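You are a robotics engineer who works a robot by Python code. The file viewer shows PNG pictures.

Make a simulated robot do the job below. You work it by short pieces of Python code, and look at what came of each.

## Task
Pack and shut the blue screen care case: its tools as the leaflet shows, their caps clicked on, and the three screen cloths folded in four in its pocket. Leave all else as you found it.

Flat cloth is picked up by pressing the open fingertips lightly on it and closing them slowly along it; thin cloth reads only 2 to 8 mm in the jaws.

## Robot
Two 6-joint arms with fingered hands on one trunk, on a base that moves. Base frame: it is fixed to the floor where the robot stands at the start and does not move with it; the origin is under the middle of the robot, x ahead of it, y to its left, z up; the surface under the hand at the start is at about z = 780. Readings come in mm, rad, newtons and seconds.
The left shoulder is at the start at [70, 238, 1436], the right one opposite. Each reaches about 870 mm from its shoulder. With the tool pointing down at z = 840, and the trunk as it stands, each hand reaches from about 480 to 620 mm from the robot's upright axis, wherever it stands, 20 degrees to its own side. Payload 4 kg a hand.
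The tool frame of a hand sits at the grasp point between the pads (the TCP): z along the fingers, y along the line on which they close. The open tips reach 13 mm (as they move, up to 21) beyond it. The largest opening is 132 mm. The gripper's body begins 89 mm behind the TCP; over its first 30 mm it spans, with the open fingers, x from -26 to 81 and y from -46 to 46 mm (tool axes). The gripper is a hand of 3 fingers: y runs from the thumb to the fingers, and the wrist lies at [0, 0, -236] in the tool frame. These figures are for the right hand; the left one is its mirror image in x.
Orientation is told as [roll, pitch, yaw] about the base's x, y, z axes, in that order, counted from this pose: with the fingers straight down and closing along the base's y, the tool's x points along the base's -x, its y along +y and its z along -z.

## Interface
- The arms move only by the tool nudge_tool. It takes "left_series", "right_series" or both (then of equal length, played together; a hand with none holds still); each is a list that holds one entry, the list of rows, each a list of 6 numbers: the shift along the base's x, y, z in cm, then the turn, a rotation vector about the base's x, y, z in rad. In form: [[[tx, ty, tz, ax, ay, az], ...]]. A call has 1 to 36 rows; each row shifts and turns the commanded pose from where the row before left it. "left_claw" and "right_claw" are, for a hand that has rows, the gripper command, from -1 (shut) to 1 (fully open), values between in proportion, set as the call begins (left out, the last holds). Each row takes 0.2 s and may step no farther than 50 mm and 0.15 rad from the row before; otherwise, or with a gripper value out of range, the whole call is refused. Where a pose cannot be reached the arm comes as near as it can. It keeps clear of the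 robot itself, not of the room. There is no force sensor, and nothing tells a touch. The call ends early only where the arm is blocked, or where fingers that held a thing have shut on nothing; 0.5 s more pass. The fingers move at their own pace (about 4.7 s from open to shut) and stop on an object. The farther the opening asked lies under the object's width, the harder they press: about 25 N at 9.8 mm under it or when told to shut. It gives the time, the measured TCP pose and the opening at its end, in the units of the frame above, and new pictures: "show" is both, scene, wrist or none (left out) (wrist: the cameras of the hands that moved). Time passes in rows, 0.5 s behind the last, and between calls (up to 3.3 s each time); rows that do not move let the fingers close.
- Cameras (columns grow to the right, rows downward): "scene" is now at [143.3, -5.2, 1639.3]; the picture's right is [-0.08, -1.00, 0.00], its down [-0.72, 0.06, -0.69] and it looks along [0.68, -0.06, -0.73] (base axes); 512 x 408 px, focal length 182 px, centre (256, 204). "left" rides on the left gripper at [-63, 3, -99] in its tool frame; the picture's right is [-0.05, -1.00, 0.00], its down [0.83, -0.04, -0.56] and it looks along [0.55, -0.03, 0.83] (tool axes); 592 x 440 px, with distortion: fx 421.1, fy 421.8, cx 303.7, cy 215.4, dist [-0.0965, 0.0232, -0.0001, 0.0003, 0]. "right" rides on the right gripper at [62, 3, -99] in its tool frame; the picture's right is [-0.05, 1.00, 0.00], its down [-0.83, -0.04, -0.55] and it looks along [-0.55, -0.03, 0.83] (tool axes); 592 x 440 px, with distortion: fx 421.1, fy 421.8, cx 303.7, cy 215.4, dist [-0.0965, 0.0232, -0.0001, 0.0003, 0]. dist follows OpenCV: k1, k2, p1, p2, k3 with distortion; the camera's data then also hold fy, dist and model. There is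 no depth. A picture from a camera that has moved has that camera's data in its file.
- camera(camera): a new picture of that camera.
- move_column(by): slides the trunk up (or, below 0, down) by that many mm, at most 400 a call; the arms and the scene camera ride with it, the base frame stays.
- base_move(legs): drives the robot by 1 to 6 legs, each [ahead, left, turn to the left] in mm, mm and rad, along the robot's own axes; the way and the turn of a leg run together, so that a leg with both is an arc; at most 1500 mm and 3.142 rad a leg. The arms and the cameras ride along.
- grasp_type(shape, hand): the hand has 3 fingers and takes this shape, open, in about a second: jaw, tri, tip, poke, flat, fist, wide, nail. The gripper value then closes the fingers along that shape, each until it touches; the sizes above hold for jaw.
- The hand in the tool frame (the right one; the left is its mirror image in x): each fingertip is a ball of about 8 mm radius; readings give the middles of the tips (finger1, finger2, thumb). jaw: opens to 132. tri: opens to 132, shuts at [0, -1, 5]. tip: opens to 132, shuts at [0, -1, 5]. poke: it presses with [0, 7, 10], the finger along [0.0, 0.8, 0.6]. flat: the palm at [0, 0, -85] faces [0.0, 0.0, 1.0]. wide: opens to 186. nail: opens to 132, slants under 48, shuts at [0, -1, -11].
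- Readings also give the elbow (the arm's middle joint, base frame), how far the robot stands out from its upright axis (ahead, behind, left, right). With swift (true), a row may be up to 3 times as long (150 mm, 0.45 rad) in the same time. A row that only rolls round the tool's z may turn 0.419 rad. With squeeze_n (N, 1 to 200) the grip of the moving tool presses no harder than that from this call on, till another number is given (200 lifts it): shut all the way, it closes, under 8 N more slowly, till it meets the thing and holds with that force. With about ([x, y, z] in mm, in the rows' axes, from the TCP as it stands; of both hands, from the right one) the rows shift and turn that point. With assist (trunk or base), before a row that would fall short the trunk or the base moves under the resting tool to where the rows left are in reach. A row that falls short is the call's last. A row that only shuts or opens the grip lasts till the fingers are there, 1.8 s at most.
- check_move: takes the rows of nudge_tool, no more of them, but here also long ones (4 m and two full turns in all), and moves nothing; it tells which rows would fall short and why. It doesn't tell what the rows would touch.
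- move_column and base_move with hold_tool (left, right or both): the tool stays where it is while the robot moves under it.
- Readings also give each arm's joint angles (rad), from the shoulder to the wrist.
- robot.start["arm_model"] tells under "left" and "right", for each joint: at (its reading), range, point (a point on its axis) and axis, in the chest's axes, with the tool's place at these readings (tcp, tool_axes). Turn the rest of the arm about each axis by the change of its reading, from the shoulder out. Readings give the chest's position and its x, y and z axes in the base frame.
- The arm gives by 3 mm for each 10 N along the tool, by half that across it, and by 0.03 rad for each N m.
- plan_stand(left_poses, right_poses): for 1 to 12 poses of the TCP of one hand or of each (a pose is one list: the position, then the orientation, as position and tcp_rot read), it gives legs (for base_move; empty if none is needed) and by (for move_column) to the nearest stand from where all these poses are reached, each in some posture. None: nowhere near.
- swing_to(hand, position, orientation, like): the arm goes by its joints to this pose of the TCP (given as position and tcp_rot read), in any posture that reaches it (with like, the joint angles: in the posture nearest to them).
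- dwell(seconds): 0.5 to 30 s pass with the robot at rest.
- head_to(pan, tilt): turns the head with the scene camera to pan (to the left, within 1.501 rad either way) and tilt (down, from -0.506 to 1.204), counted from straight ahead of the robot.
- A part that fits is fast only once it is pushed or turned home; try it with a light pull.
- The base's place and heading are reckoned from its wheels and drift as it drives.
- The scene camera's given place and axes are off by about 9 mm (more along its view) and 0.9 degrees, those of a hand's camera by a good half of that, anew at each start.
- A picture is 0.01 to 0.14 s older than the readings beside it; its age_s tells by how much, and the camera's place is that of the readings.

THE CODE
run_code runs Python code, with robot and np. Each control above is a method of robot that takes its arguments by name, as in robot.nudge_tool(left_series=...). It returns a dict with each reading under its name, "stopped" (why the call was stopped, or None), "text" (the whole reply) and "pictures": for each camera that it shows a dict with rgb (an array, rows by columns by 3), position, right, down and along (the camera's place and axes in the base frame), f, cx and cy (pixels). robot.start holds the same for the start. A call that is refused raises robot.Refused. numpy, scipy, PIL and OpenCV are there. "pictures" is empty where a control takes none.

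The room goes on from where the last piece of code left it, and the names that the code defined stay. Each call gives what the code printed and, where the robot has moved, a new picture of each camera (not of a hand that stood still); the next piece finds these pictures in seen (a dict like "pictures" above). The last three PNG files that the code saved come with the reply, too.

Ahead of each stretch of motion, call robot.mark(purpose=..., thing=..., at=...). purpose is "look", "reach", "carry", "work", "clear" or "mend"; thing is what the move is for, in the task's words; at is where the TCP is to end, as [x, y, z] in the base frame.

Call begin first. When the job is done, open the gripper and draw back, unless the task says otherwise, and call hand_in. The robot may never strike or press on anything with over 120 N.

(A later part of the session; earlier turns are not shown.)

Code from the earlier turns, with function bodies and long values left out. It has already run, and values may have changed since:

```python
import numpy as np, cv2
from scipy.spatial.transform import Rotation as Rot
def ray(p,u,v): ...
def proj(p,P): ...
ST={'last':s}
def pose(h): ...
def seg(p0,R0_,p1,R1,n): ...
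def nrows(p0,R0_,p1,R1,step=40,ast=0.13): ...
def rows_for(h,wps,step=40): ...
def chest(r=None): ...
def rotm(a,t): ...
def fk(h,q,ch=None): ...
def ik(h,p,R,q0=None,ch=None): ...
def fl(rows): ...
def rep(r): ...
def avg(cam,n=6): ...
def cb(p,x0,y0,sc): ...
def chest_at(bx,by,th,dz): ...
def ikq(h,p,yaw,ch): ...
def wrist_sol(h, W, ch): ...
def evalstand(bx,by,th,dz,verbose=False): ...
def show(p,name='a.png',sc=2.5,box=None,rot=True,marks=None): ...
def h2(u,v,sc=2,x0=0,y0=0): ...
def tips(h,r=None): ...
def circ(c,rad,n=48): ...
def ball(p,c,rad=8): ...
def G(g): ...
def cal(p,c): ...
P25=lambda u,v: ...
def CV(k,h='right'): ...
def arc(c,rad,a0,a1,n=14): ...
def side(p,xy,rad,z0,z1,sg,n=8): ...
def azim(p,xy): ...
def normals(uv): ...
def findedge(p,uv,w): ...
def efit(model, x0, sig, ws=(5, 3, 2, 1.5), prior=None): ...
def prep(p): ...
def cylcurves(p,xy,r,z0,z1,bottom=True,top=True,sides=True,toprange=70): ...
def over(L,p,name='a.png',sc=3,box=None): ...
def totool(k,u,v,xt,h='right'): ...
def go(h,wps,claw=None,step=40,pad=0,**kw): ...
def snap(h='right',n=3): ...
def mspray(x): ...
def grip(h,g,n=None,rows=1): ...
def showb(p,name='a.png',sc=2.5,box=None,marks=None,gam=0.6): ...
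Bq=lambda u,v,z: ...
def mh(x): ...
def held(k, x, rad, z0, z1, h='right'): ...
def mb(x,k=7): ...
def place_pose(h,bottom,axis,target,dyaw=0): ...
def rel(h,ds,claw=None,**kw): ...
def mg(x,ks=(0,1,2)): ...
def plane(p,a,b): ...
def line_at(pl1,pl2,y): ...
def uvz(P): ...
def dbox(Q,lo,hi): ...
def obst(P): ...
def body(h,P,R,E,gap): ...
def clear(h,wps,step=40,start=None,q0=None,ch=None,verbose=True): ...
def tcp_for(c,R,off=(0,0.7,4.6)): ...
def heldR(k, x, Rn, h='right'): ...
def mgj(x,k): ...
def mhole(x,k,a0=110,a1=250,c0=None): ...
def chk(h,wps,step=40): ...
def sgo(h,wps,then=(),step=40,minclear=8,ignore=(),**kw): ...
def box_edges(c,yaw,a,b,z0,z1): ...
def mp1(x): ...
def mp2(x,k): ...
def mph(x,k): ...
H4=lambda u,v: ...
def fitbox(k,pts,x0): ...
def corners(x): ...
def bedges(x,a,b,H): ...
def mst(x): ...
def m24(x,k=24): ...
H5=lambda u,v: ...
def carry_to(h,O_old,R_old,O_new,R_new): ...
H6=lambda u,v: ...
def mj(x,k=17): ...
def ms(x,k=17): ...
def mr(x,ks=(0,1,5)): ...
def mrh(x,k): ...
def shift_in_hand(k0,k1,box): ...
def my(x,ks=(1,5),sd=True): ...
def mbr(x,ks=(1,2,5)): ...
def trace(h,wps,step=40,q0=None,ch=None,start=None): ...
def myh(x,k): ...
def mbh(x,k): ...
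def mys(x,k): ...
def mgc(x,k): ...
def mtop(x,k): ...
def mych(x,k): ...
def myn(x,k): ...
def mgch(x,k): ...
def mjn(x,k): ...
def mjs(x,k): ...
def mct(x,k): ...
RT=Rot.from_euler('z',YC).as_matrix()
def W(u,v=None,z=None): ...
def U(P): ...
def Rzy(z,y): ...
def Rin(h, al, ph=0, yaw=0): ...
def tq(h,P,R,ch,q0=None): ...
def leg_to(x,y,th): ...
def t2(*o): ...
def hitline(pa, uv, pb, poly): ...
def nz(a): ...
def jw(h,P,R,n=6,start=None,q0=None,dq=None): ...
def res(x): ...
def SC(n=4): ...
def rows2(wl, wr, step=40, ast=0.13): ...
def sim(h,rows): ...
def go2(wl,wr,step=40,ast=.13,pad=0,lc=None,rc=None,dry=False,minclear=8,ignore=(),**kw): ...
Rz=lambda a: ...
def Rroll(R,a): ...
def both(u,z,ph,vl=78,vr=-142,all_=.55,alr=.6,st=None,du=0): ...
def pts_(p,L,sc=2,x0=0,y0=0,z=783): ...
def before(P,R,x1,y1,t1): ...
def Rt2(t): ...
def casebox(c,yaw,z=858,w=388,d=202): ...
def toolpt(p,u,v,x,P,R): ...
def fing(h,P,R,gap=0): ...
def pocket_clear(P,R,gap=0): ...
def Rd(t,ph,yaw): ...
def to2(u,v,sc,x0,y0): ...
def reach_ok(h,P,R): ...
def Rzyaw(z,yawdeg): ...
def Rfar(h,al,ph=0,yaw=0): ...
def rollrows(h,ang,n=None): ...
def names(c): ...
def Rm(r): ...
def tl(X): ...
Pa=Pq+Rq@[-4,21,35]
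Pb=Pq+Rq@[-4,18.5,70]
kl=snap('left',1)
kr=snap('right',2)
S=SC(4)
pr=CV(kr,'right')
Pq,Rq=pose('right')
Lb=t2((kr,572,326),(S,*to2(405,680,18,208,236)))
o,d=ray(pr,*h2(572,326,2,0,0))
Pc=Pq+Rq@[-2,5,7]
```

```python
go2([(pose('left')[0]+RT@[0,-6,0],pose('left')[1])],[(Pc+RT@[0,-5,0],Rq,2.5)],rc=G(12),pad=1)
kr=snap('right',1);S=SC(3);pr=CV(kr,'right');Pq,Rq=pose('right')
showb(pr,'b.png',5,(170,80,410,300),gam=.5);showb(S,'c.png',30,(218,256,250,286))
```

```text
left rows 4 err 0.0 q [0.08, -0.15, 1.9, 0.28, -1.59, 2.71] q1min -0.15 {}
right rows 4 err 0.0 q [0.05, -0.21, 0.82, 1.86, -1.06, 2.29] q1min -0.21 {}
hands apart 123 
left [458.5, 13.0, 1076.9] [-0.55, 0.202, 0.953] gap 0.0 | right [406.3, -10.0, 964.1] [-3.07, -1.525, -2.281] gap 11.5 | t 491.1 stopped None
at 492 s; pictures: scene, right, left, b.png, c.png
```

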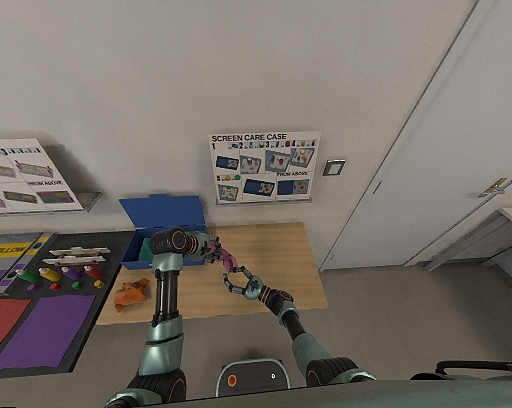

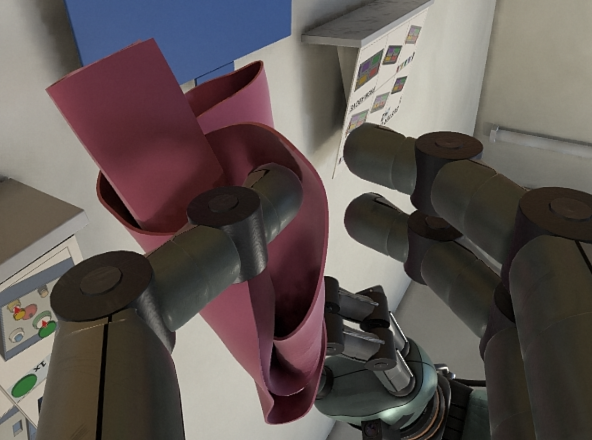

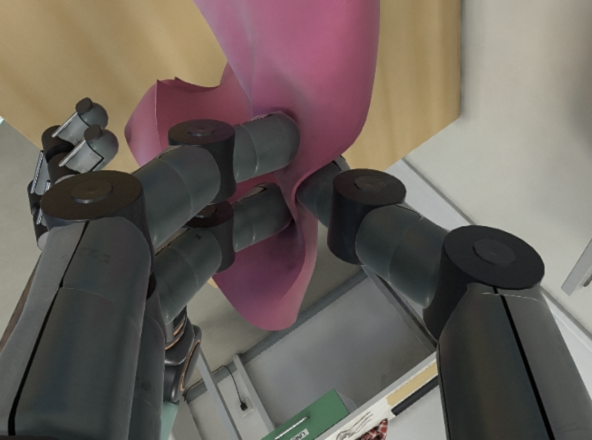

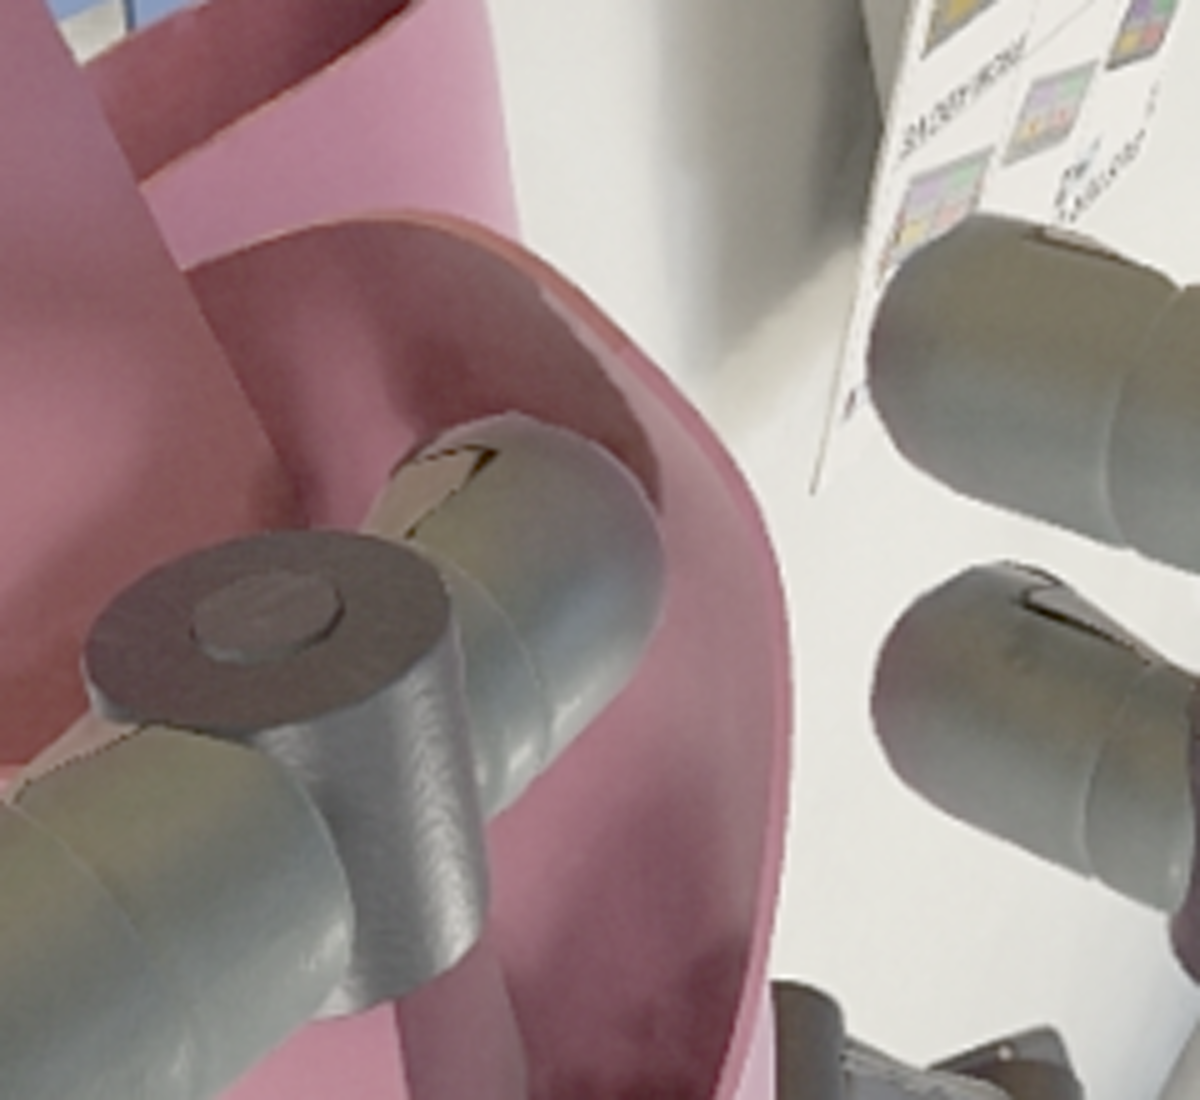

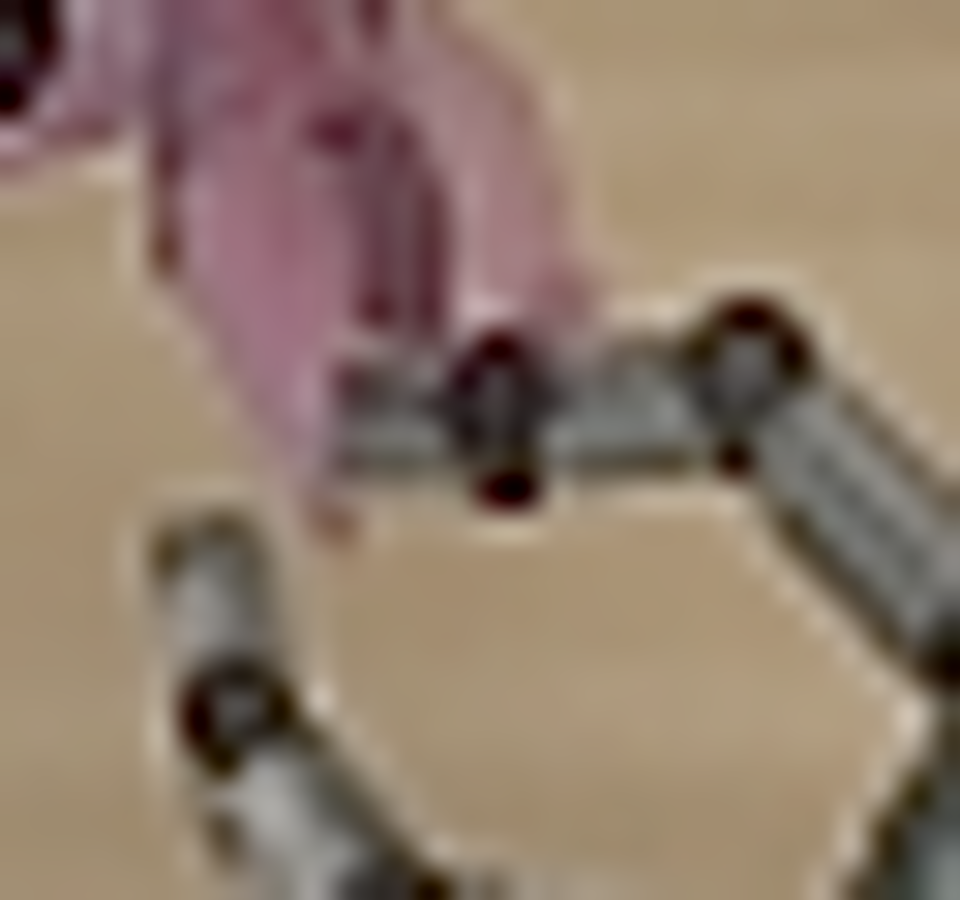

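```python
kl=snap('left',2);kr=snap('right',2);S=SC(4);pl=CV(kl,'left');pr=CV(kr,'right');Pq,Rq=pose('right');print(kl,kr)
Lb=t2((kr,*to2(625,340,5,170,80)),(S,*to2(350,548,30,218,256)));print(Lb,tl(Lb[0]))
showb(pl,'a.png',6,(50,40,230,200),gam=.5)
lp=[(310,164),(285,190),(262,230),(250,262),(262,300),(282,330)]
for uv in ((625,340),(720,450),(775,560),(792,700),(780,860)):
    X=hitline(pr,to2(*uv,5,170,80),pl,lp);print(uv,X,tl(X[0]))
```

```text
200 201
(array([412.9,  20.4, 948.7]), [0.1, 0.1]) [15.5 -7.3  0.9]
(625, 340) (array([418.2,  28.3, 953.5]), np.float64(0.1)) [11.1 -7.7 10.7]
(720, 450) (array([405.1,  17. , 951.6]), np.float64(0.0)) [12.3 -2.5 -5.9]
(775, 560) (array([409.8,  30.4, 967.5]), np.float64(0.0)) [-3.   0.5  8.6]
(792, 700) (array([ 423.4,   55.9, 1000.1]), np.float64(0.0)) [-34.3   2.4  38.9]
(780, 860) (array([408.6,  27.8, 989.1]), np.float64(0.0)) [-24.7   0.1   6.8]
at 492 s; pictures: a.png
```

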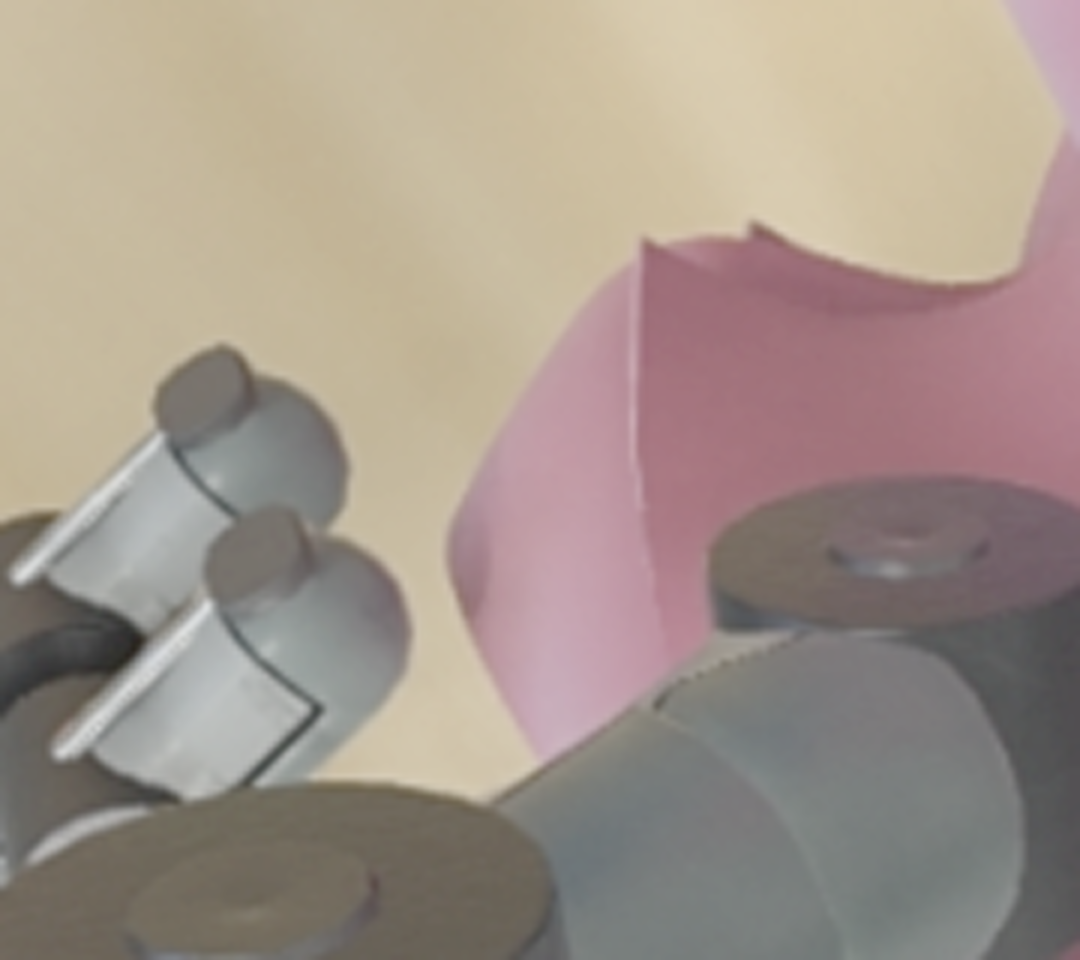

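```python
go2([None],[(Pq+RT@[-11,-4,0],Rq,3)],pad=1)
kl=snap('left',1);kr=snap('right',1);S=SC(3);pl=CV(kl,'left');pr=CV(kr,'right');Pq,Rq=pose('right')
showb(pr,'b.png',5,(170,80,410,300),gam=.5);showb(S,'c.png',30,(218,256,250,286));showb(pl,'a.png',6,(50,40,230,200),gam=.5)
```

```text
left rows 5 err 0.0 q [0.08, -0.15, 1.9, 0.28, -1.59, 2.71] q1min -0.15 {}
right rows 5 err 0.0 q [0.02, -0.2, 0.85, 1.86, -1.07, 2.3] q1min -0.2 {}
hands apart 127 
left [458.1, 13.1, 1077.2] [-0.55, 0.202, 0.953] gap 0.0 | right [407.5, -10.9, 965.4] [-2.969, -1.526, -2.382] gap 12.2 | t 492.4 stopped stopped in row 2 (left hand): the arm was blocked; the commanded pose is now the measured one
at 493 s; pictures: scene, right, b.png, c.png, a.png
```

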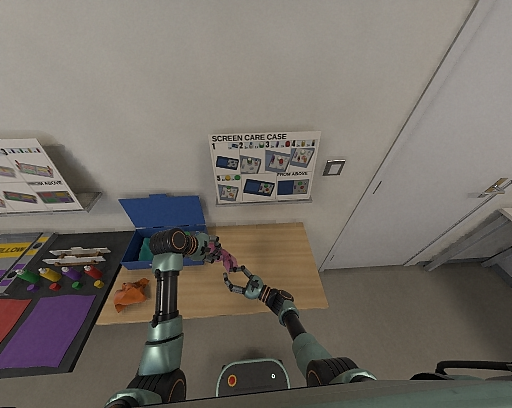

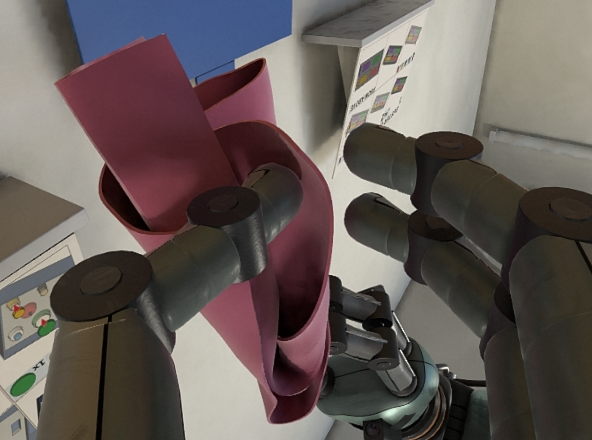

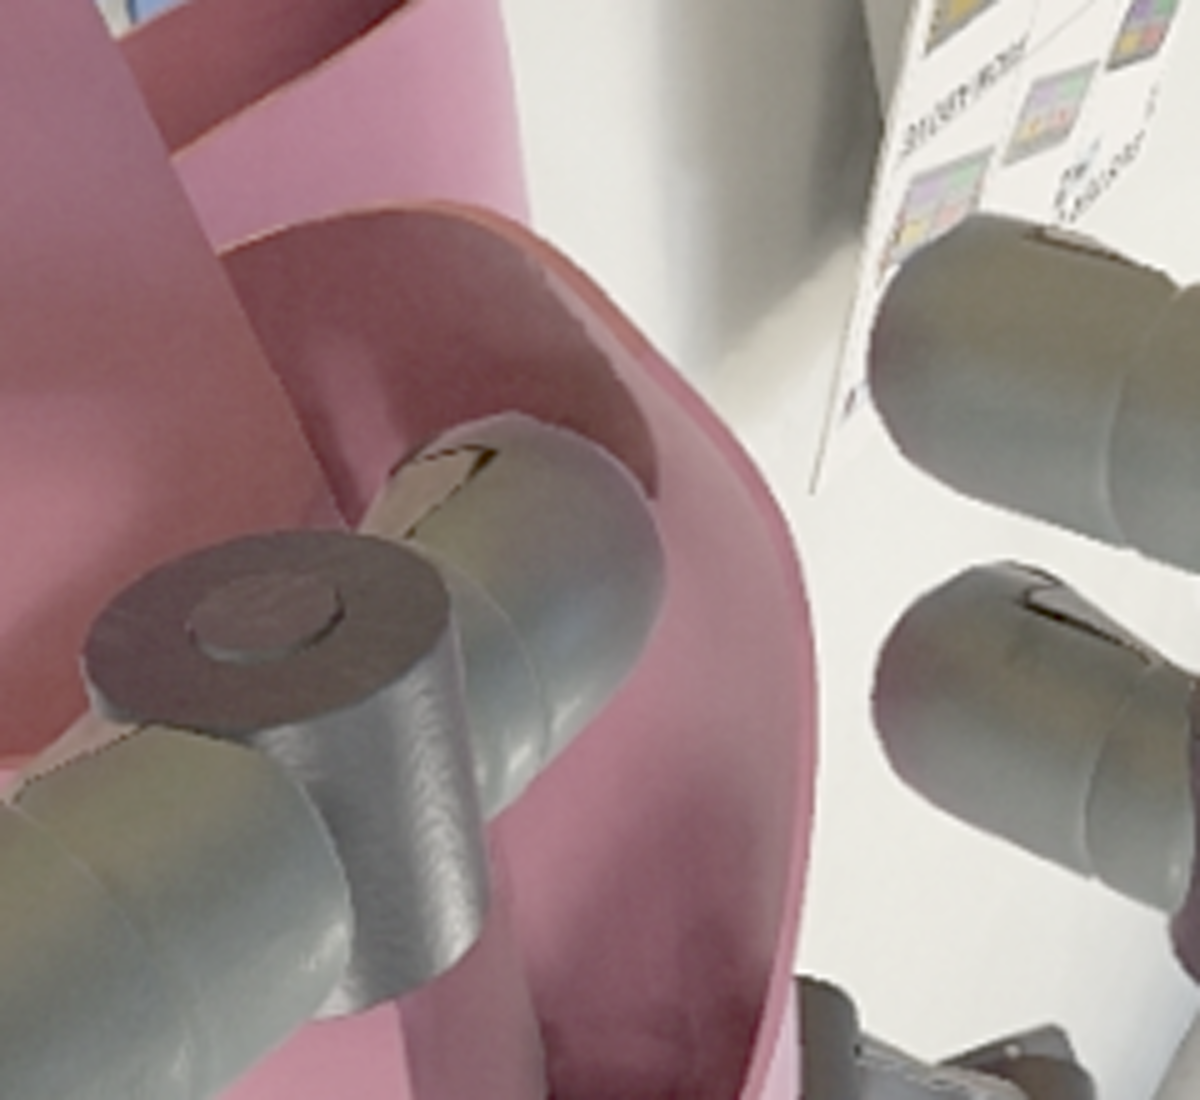

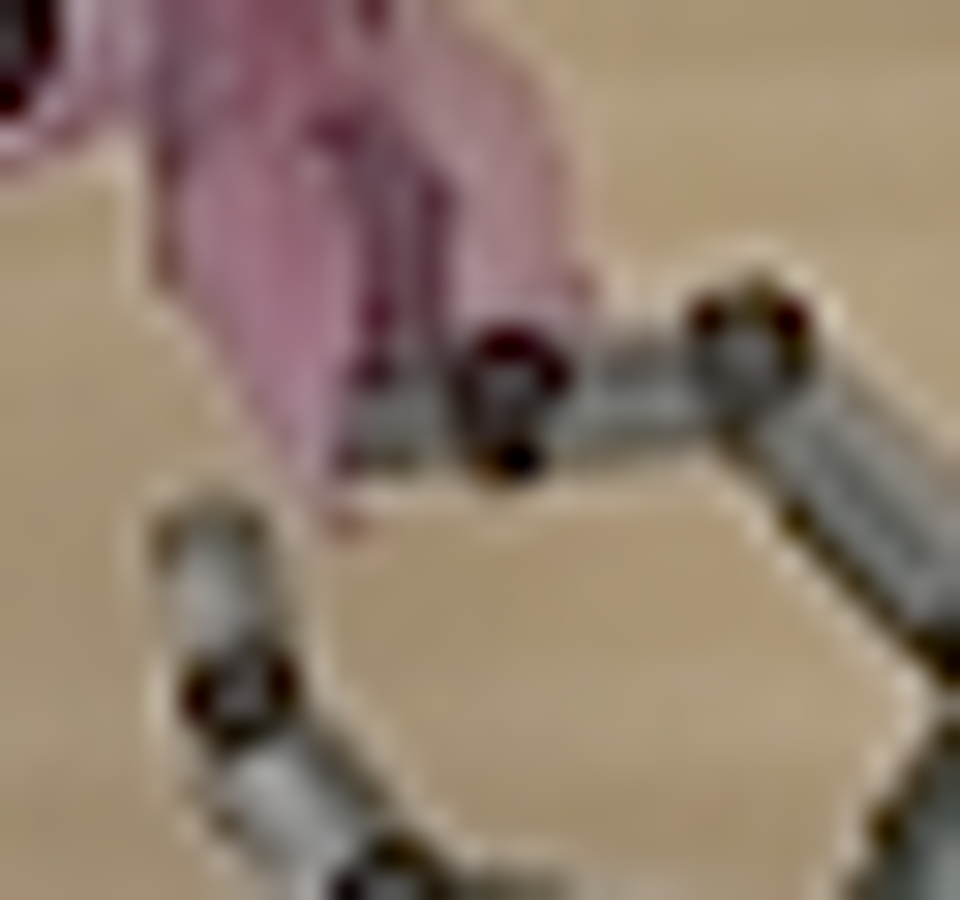

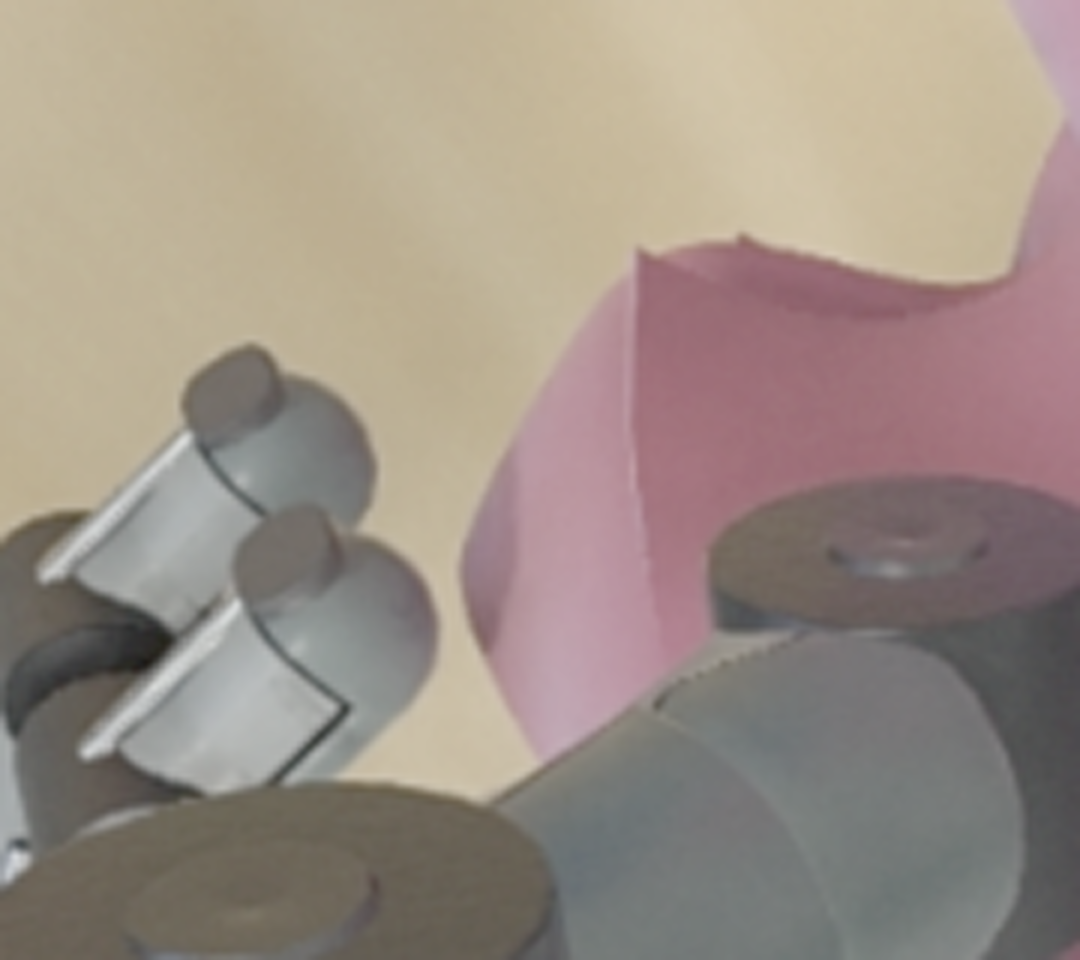

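```python
print(ST['last']['text'][:900])
pl0,Rl0=pose('left');Rl1=Rl0@Rot.from_euler('z',.25).as_matrix()
print(ik('left',pl0,Rl1)[0].round(2), (RT.T@Rl1[:,1]).round(2),(RT.T@Rl0[:,1]).round(2))
Rl1=Rl0@Rot.from_euler('z',-.25).as_matrix();print(ik('left',pl0,Rl1)[0].round(2),(RT.T@Rl1[:,1]).round(2))
```

```text
clock: 492.4
left_position: [458.1, 13.1, 1077.2]
left_tcp_rot: [-0.55, 0.202, 0.953]
left_finger_gap: 0.0
left_shape: jaw
left_fingertips: [[-12.2, 10.5, 5.5], [12.0, 10.8, 6.1], [-0.1, -4.5, 5.2]]
left_joint angles: [0.07, -0.164, 0.0, 1.92, 0.271, -1.597, 2.707]
left_elbow: [78.0, 130.0, 1176.0]
right_position: [407.5, -10.9, 965.4]
right_tcp_rot: [-2.969, -1.526, -2.382]
right_finger_gap: 12.2
right_shape: jaw
right_fingertips: [[12.4, 13.5, 5.2], [-12.1, 14.4, 5.1], [0.0, -14.8, 4.3]]
right_joint angles: [0.044, -0.199, 0.0, 0.831, 1.859, -1.063, 2.292]
right_elbow: [39.0, -227.0, 1177.0]
left joints allow a turn about the tool's z of: [5.585, -0.175]
right joints allow a turn about the tool's z of: [0.698, -5.236]
trunk travel left (down, up): [-935.0, 5.0]
robot x, y, heading: [-58.3, -40.4, -0.088]
stands out: [540.0, 260.0, 300.0, 300.0]
chest position: [-56.2, -43.6, 1488.8]
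ch
[ 0.1 -0.1  0.   1.9  0.3 -1.6  2.5] [-0.6  0.5 -0.6] [-0.8  0.3 -0.5]
[ 0.1 -0.1  0.   1.9  0.3 -1.6  3. ] [-0.9  0.1 -0.5]
at 493 s; pictures: none, as the robot has not moved
```

```python
Rl1=Rl0@Rot.from_euler('z',-.16).as_matrix()
ll=seg(pl0,Rl0,pl0+RT@[-17,3,-1],Rl1,5)+[[0]*6]
print(robot.check_move(left_series=fl(ll))['text'][:200])
r=robot.nudge_tool(left_series=fl(ll));rep(r)
kl=snap('left',1);kr=snap('right',1);S=SC(3);pl=CV(kl,'left');pr=CV(kr,'right');Pq,Rq=pose('right')
showb(pr,'b.png',5,(170,80,410,300),gam=.5);showb(S,'c.png',30,(218,256,250,286));showb(pl,'a.png',6,(50,40,230,200),gam=.5)
```

```text
every row is in reach
left fingertips at the last pose, as now bent (base frame): [[440.0, 28.0, 1064.0], [429.0, 7.0, 1069.0], [446.0, 14.0, 1074.0]]
left [441.9, 17.8, 1076.4] [-0.515, 0.285, 1.094] gap 0.0 | right [407.5, -10.8, 965.6] [-2.958, -1.525, -2.393] gap 12.2 | t 494.1 stopped None
at 494 s; pictures: scene, left, b.png, c.png, a.png
```

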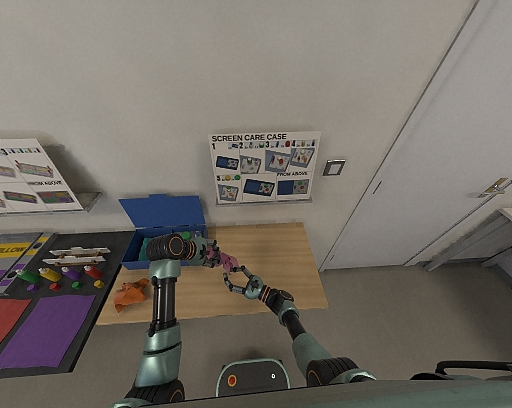

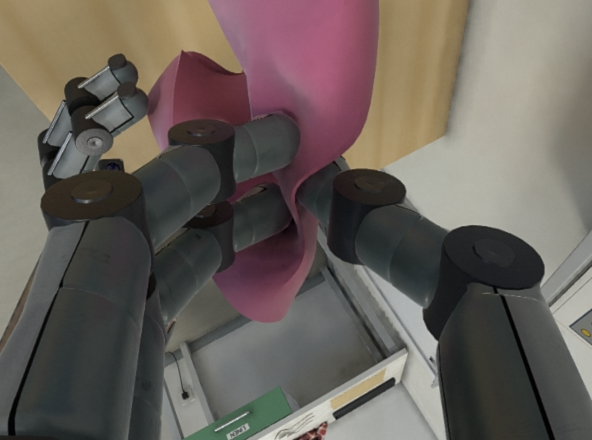

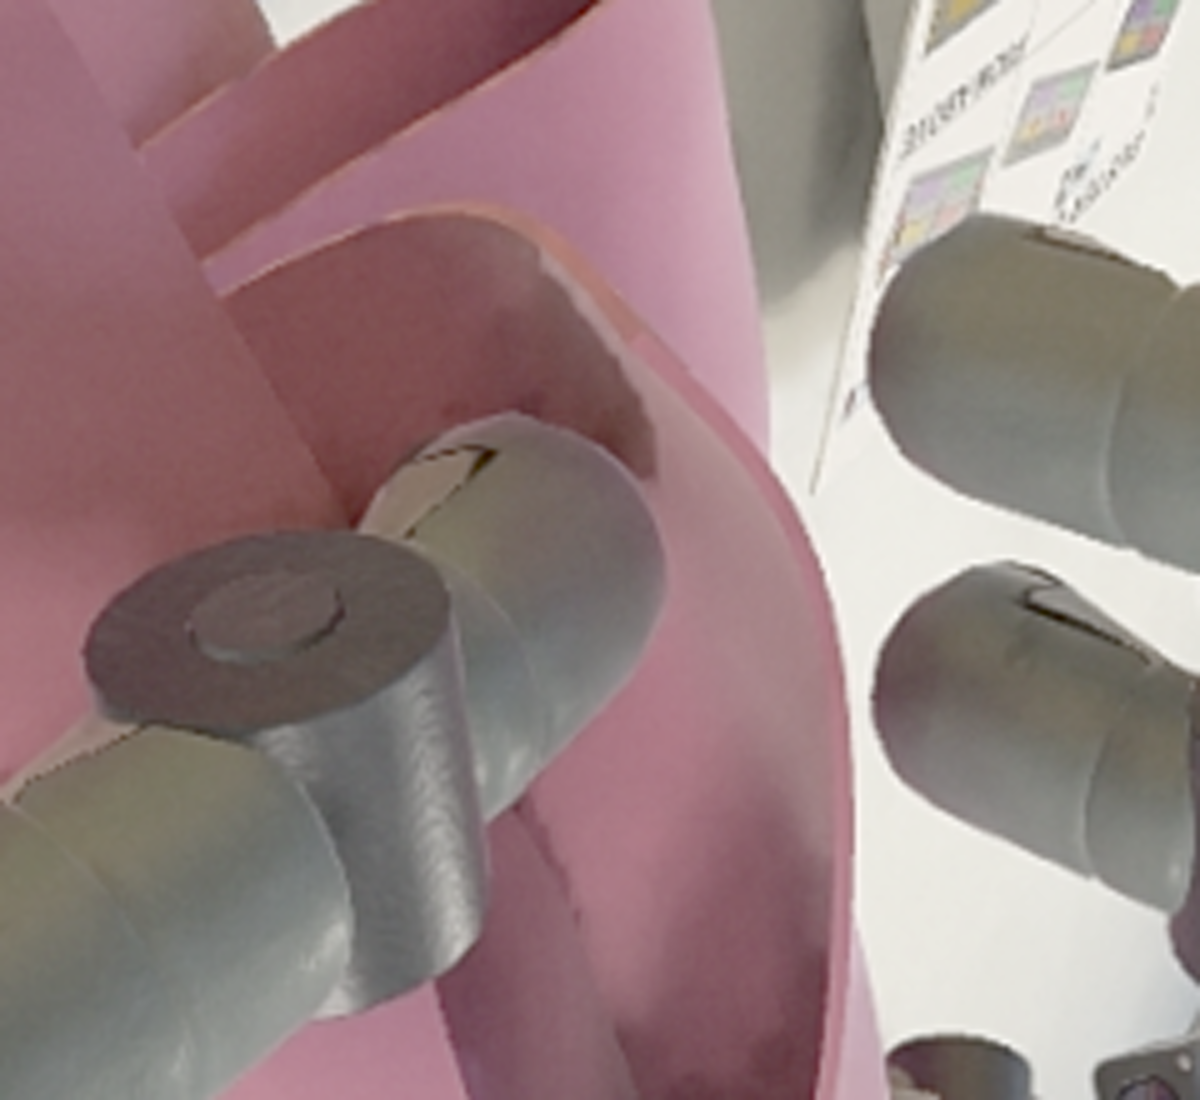

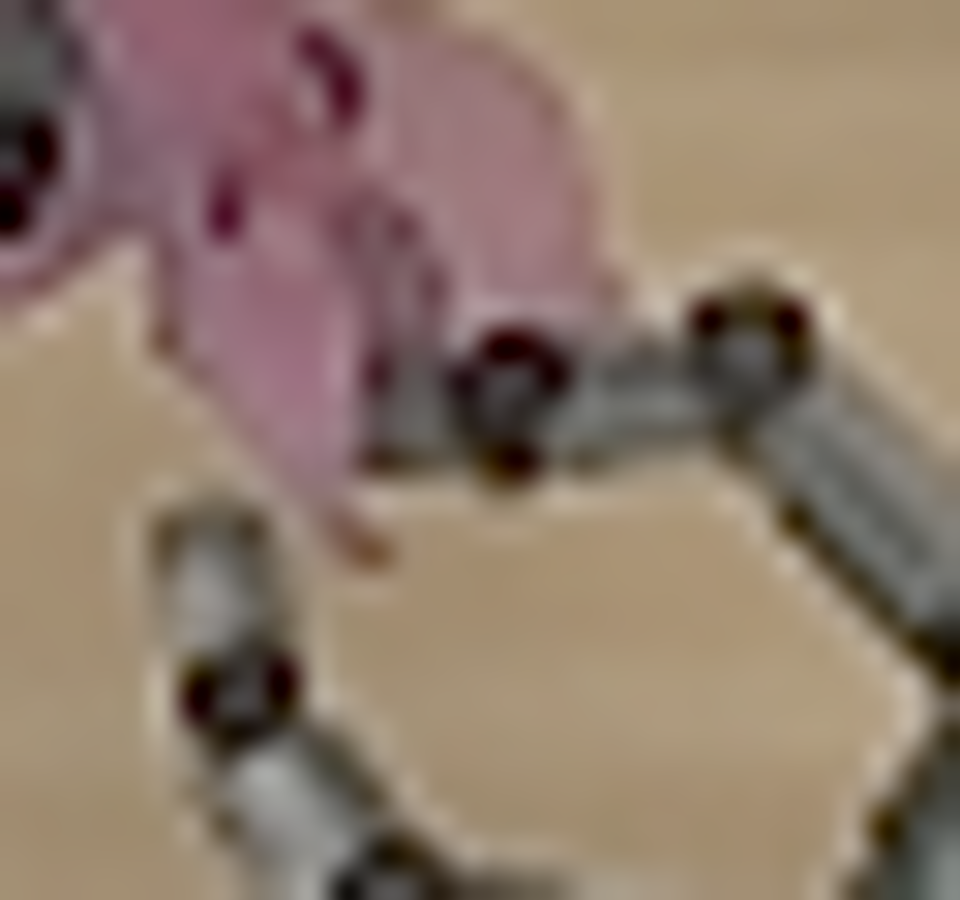

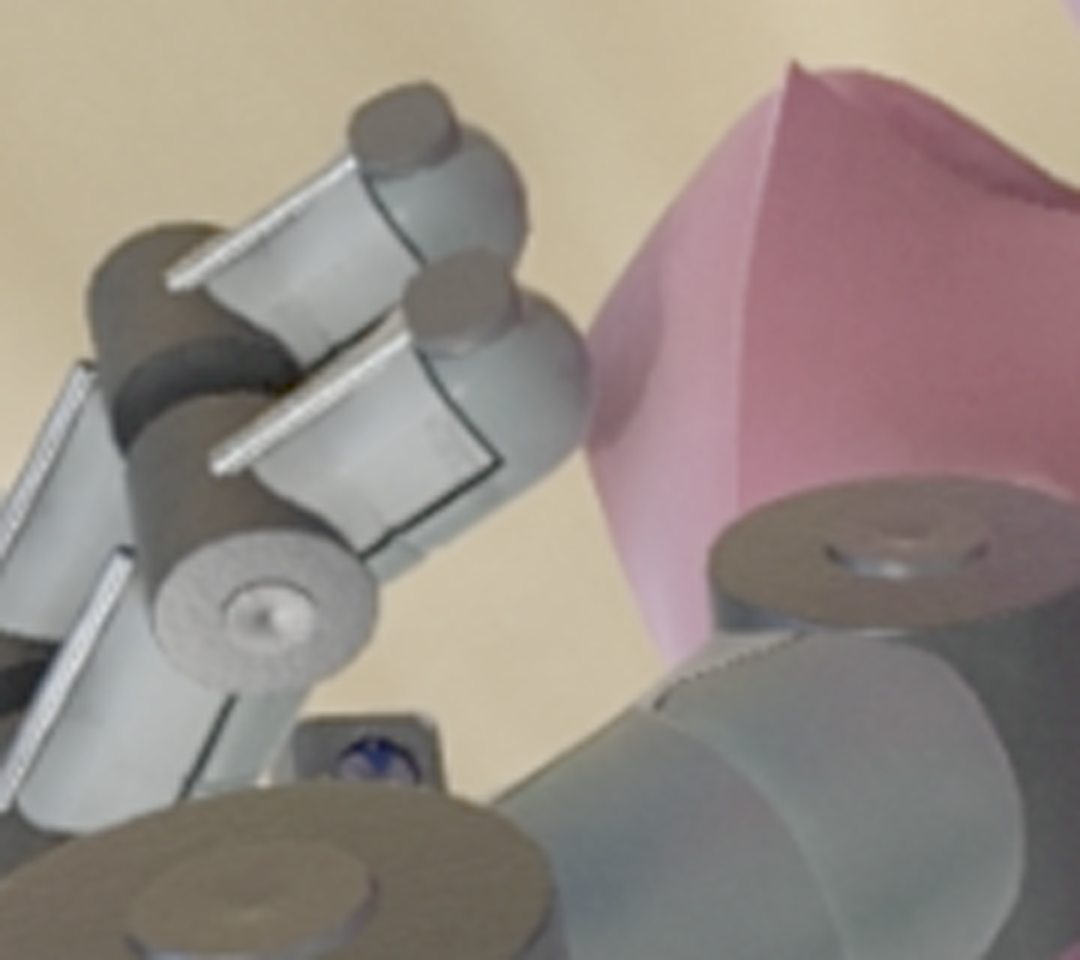

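```python
Lb=t2((kr,*to2(640,338,5,170,80)),(S,*to2(397,572,30,218,256)));print(Lb,tl(Lb[0]))
r=robot.nudge_tool(right_series=[[[0]*6]*4],right_claw=-1.0,squeeze_n=25);rep(r)
kl=snap('left',1);kr=snap('right',1);S=SC(3);pl=CV(kl,'left');pr=CV(kr,'right');Pq,Rq=pose('right')
showb(pr,'b.png',5,(170,80,410,300),gam=.5);showb(S,'c.png',30,(218,256,250,286));showb(pl,'a.png',6,(50,20,230,180),gam=.5)
```

```text
(array([409.9,  14.3, 946.5]), [0.3, 0.3]) [18.9 -6.5 -6.1]
left [442.0, 17.9, 1076.1] [-0.515, 0.285, 1.094] gap 0.0 | right [407.7, -10.8, 965.5] [-2.957, -1.525, -2.396] gap 0.0 | t 496.4 stopped None
at 497 s; pictures: scene, right, b.png, c.png, a.png
```

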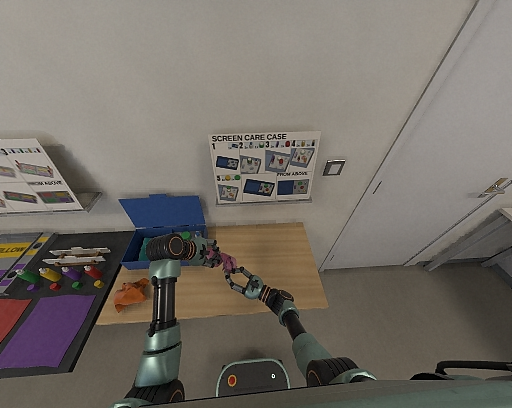

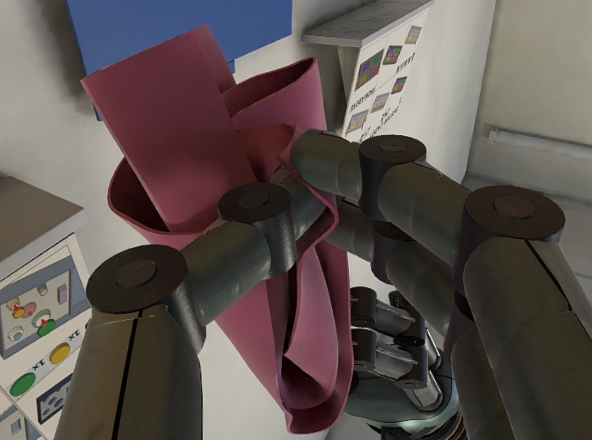

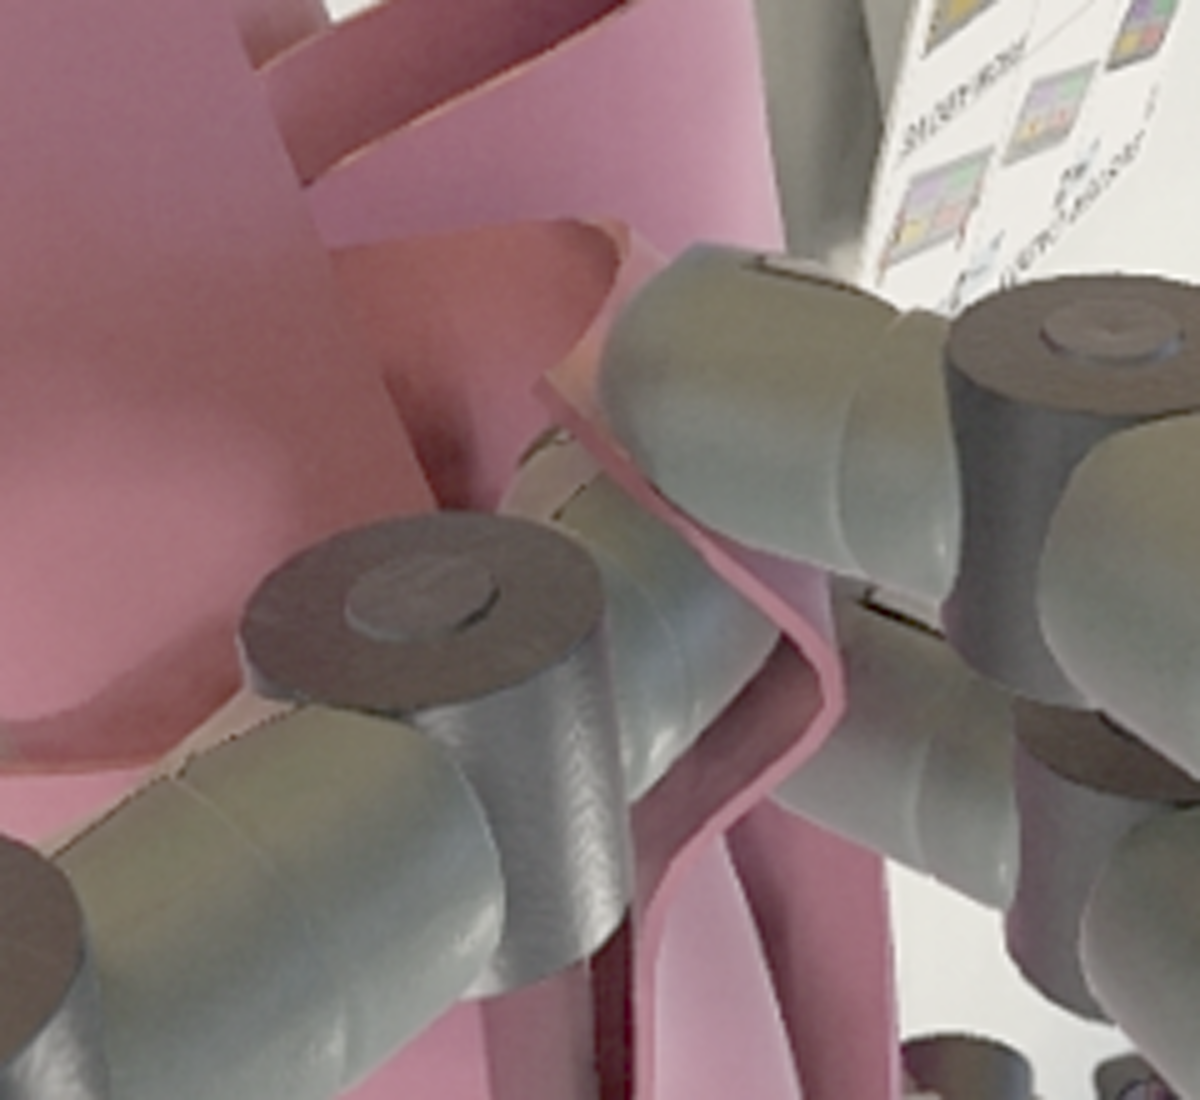

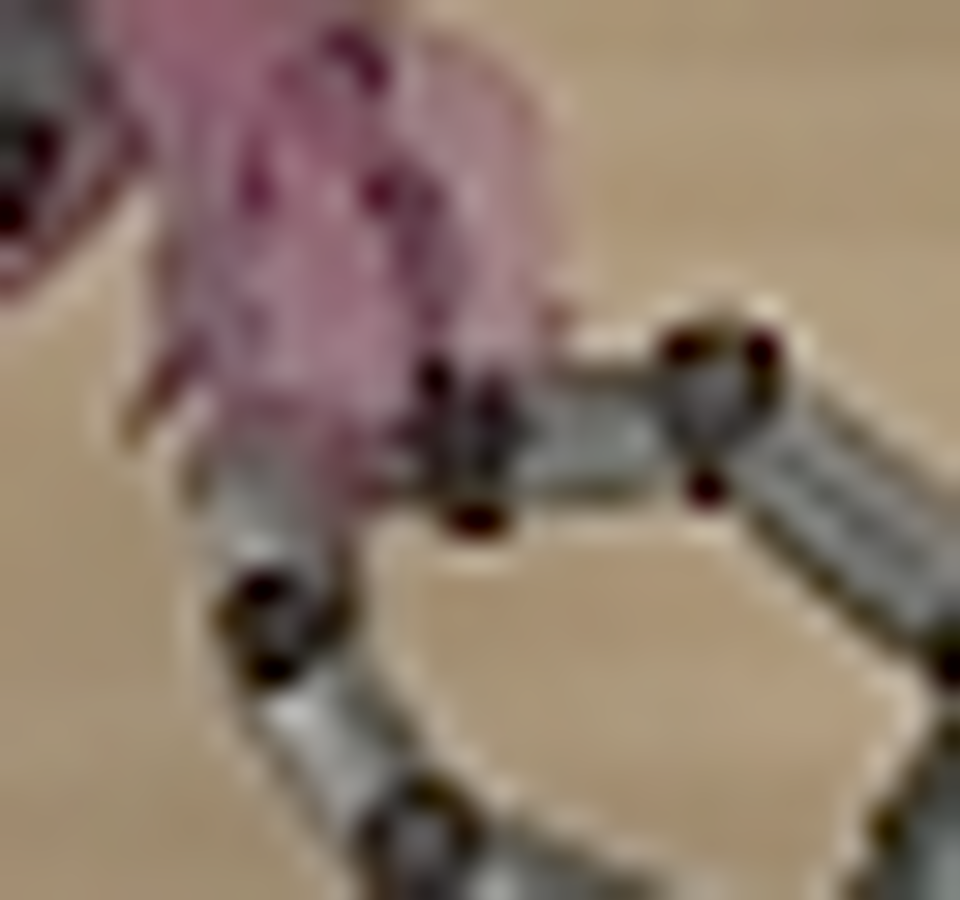

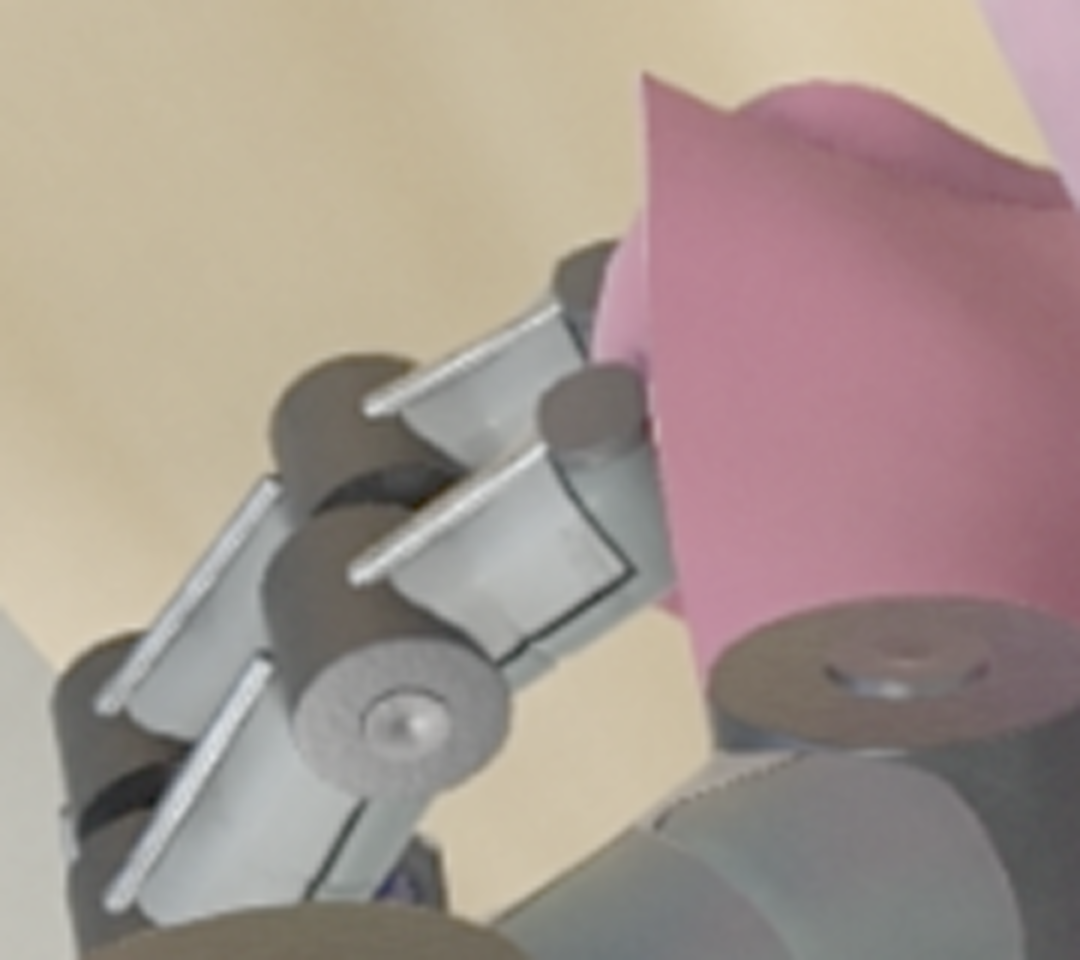

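```python
PRh=W(465,-168,1196);RRh=Rzyaw((.3,.42,-.86),-32)
PLp=W(410,-10,965);RLp=Rin('left',1.42,0,.35)
pr0,Rr0=pose('right');pl0,Rl0=pose('left')
r1=(pr0+RT@[0,-30,8],Rr0);l1=(pl0+RT@[0,45,12],Rl0)
qr0=np.array(ST['last']['right_joint angles']);ql0=np.array(ST['last']['left_joint angles'])
print(tq('right',PRh,RRh,chest(),[.3,-.1,0,2,.3,-1.9,.9]),tq('left',PLp,RLp,chest(),[0,0,0,1.1,1.6,-1.1,-.4]))
def jw2(h,start,qa0,P,R,qb0,n):
    qa,e=ik(h,*start,qa0);qb,e2=ik(h,P,R,qb0);out=[]
    for i in range(1,n):
        a,b,_=fk(h,qa+(qb-qa)*i/n);out.append((a,b))
    return out+[(P,R)]
wr=[r1]+jw2('right',r1,qr0,PRh,RRh,[.3,-.1,0,2,.3,-1.9,.9],7)
wl=[l1]+jw2('left',l1,ql0,PLp,RLp,[0,0,0,1.1,1.6,-1.1,-.4],7)
print([U(w[0]).round().tolist() for w in wr]);print([U(w[0]).round().tolist() for w in wl])
go2(wl,wr,ast=.148,dry=True)
```

```text
([0.34, -0.11, 2.0, 0.36, -1.99, 0.77], np.float64(0.0)) ([0.06, 0.05, 1.03, 1.64, -1.21, -0.45], np.float64(0.0))
[[407.0, -8.0, 974.0], [417.0, 4.0, 1026.0], [419.0, 5.0, 1063.0], [424.0, -6.0, 1087.0], [433.0, -31.0, 1107.0], [446.0, -69.0, 1128.0], [459.0, -116.0, 1158.0], [465.0, -168.0, 1196.0]]
[[439.0, 99.0, 1088.0], [432.0, 66.0, 1060.0], [423.0, 38.0, 1038.0], [416.0, 15.0, 1022.0], [410.0, -1.0, 1008.0], [408.0, -11.0, 996.0], [408.0, -14.0, 982.0], [410.0, -10.0, 965.0]]
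left rows 27 err 0.0 q [0.06, 0.05, 1.03, 1.64, -1.21, -0.45] q1min -0.05 {}
right rows 27 err 0.0 q [0.34, -0.11, 2.0, 0.36, -1.99, 0.77] q1min -0.18 {}
hands apart 58
at 497 s; pictures: scene
```

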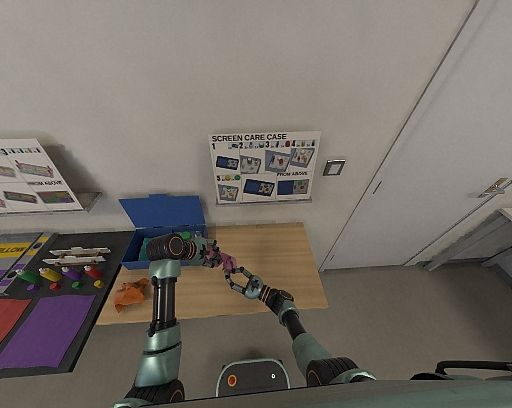

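```python
robot.mark(purpose='mend',thing='pink screen cloth: hang it from one corner',at=PRh.tolist())
PLp=W(410,0,965)
l0=(pl0-Rl0[:,2]*8,Rl0,2.7);r0=(pr0+RT@[0,-10,0],Rr0)
l1=(pl0-Rl0[:,2]*40+RT@[0,25,0],Rl0);r1=(pr0+RT@[0,-45,15],Rr0)
A=jw2('right',r1,qr0,PRh,RRh,[.3,-.1,0,2,.3,-1.9,.9],7);B=jw2('left',l1,ql0,PLp,RLp,[0,0,0,1.1,1.6,-1.1,-.4],7)
A=[(a+RT@[0,-55*np.sin(np.pi*(i+1)/7),0],b) for i,(a,b) in enumerate(A)]
B=[(a+RT@[0,70*np.sin(np.pi*(i+1)/7),0],b) for i,(a,b) in enumerate(B)]
wr=[r0,r1]+A;wl=[l0,l1]+B
print([U(w[0]).round().tolist() for w in wr]);print([U(w[0]).round().tolist() for w in wl])
go2(wl,wr,ast=.148,lc=G(36),pad=2)
kl=snap('left',1);kr=snap('right',1);S=SC(1);print(kl,kr)
showb(CV(kl,'left'),'a.png',2);showb(CV(kr,'right'),'b.png',1.5);showb(S,'c.png',10,(215,210,305,300))
```

```text
[[407.0, 12.0, 966.0], [407.0, -23.0, 980.0], [415.0, -32.0, 1031.0], [418.0, -48.0, 1066.0], [422.0, -68.0, 1089.0], [431.0, -91.0, 1108.0], [445.0, -116.0, 1130.0], [458.0, -142.0, 1158.0], [465.0, -168.0, 1196.0]]
[[436.0, 57.0, 1083.0], [425.0, 95.0, 1110.0], [421.0, 94.0, 1079.0], [414.0, 91.0, 1054.0], [408.0, 83.0, 1035.0], [405.0, 67.0, 1019.0], [404.0, 46.0, 1003.0], [406.0, 22.0, 986.0], [410.0, 0.0, 965.0]]
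left rows 33 err 0.0 q [0.06, 0.07, 1.03, 1.65, -1.22, -0.46] q1min -0.15 {}
right rows 33 err 0.0 q [0.34, -0.11, 2.0, 0.36, -1.99, 0.77] q1min -0.19 {}
hands apart 121 
left [408.8, -33.8, 965.1] [0.0, -1.419, -1.302] gap 37.4 | right [449.4, -204.7, 1195.7] [0.038, 0.534, -2.196] gap 0.0 | t 504.1 stopped None
208 209
at 506 s; pictures: scene, right, left, a.png, b.png, c.png
```

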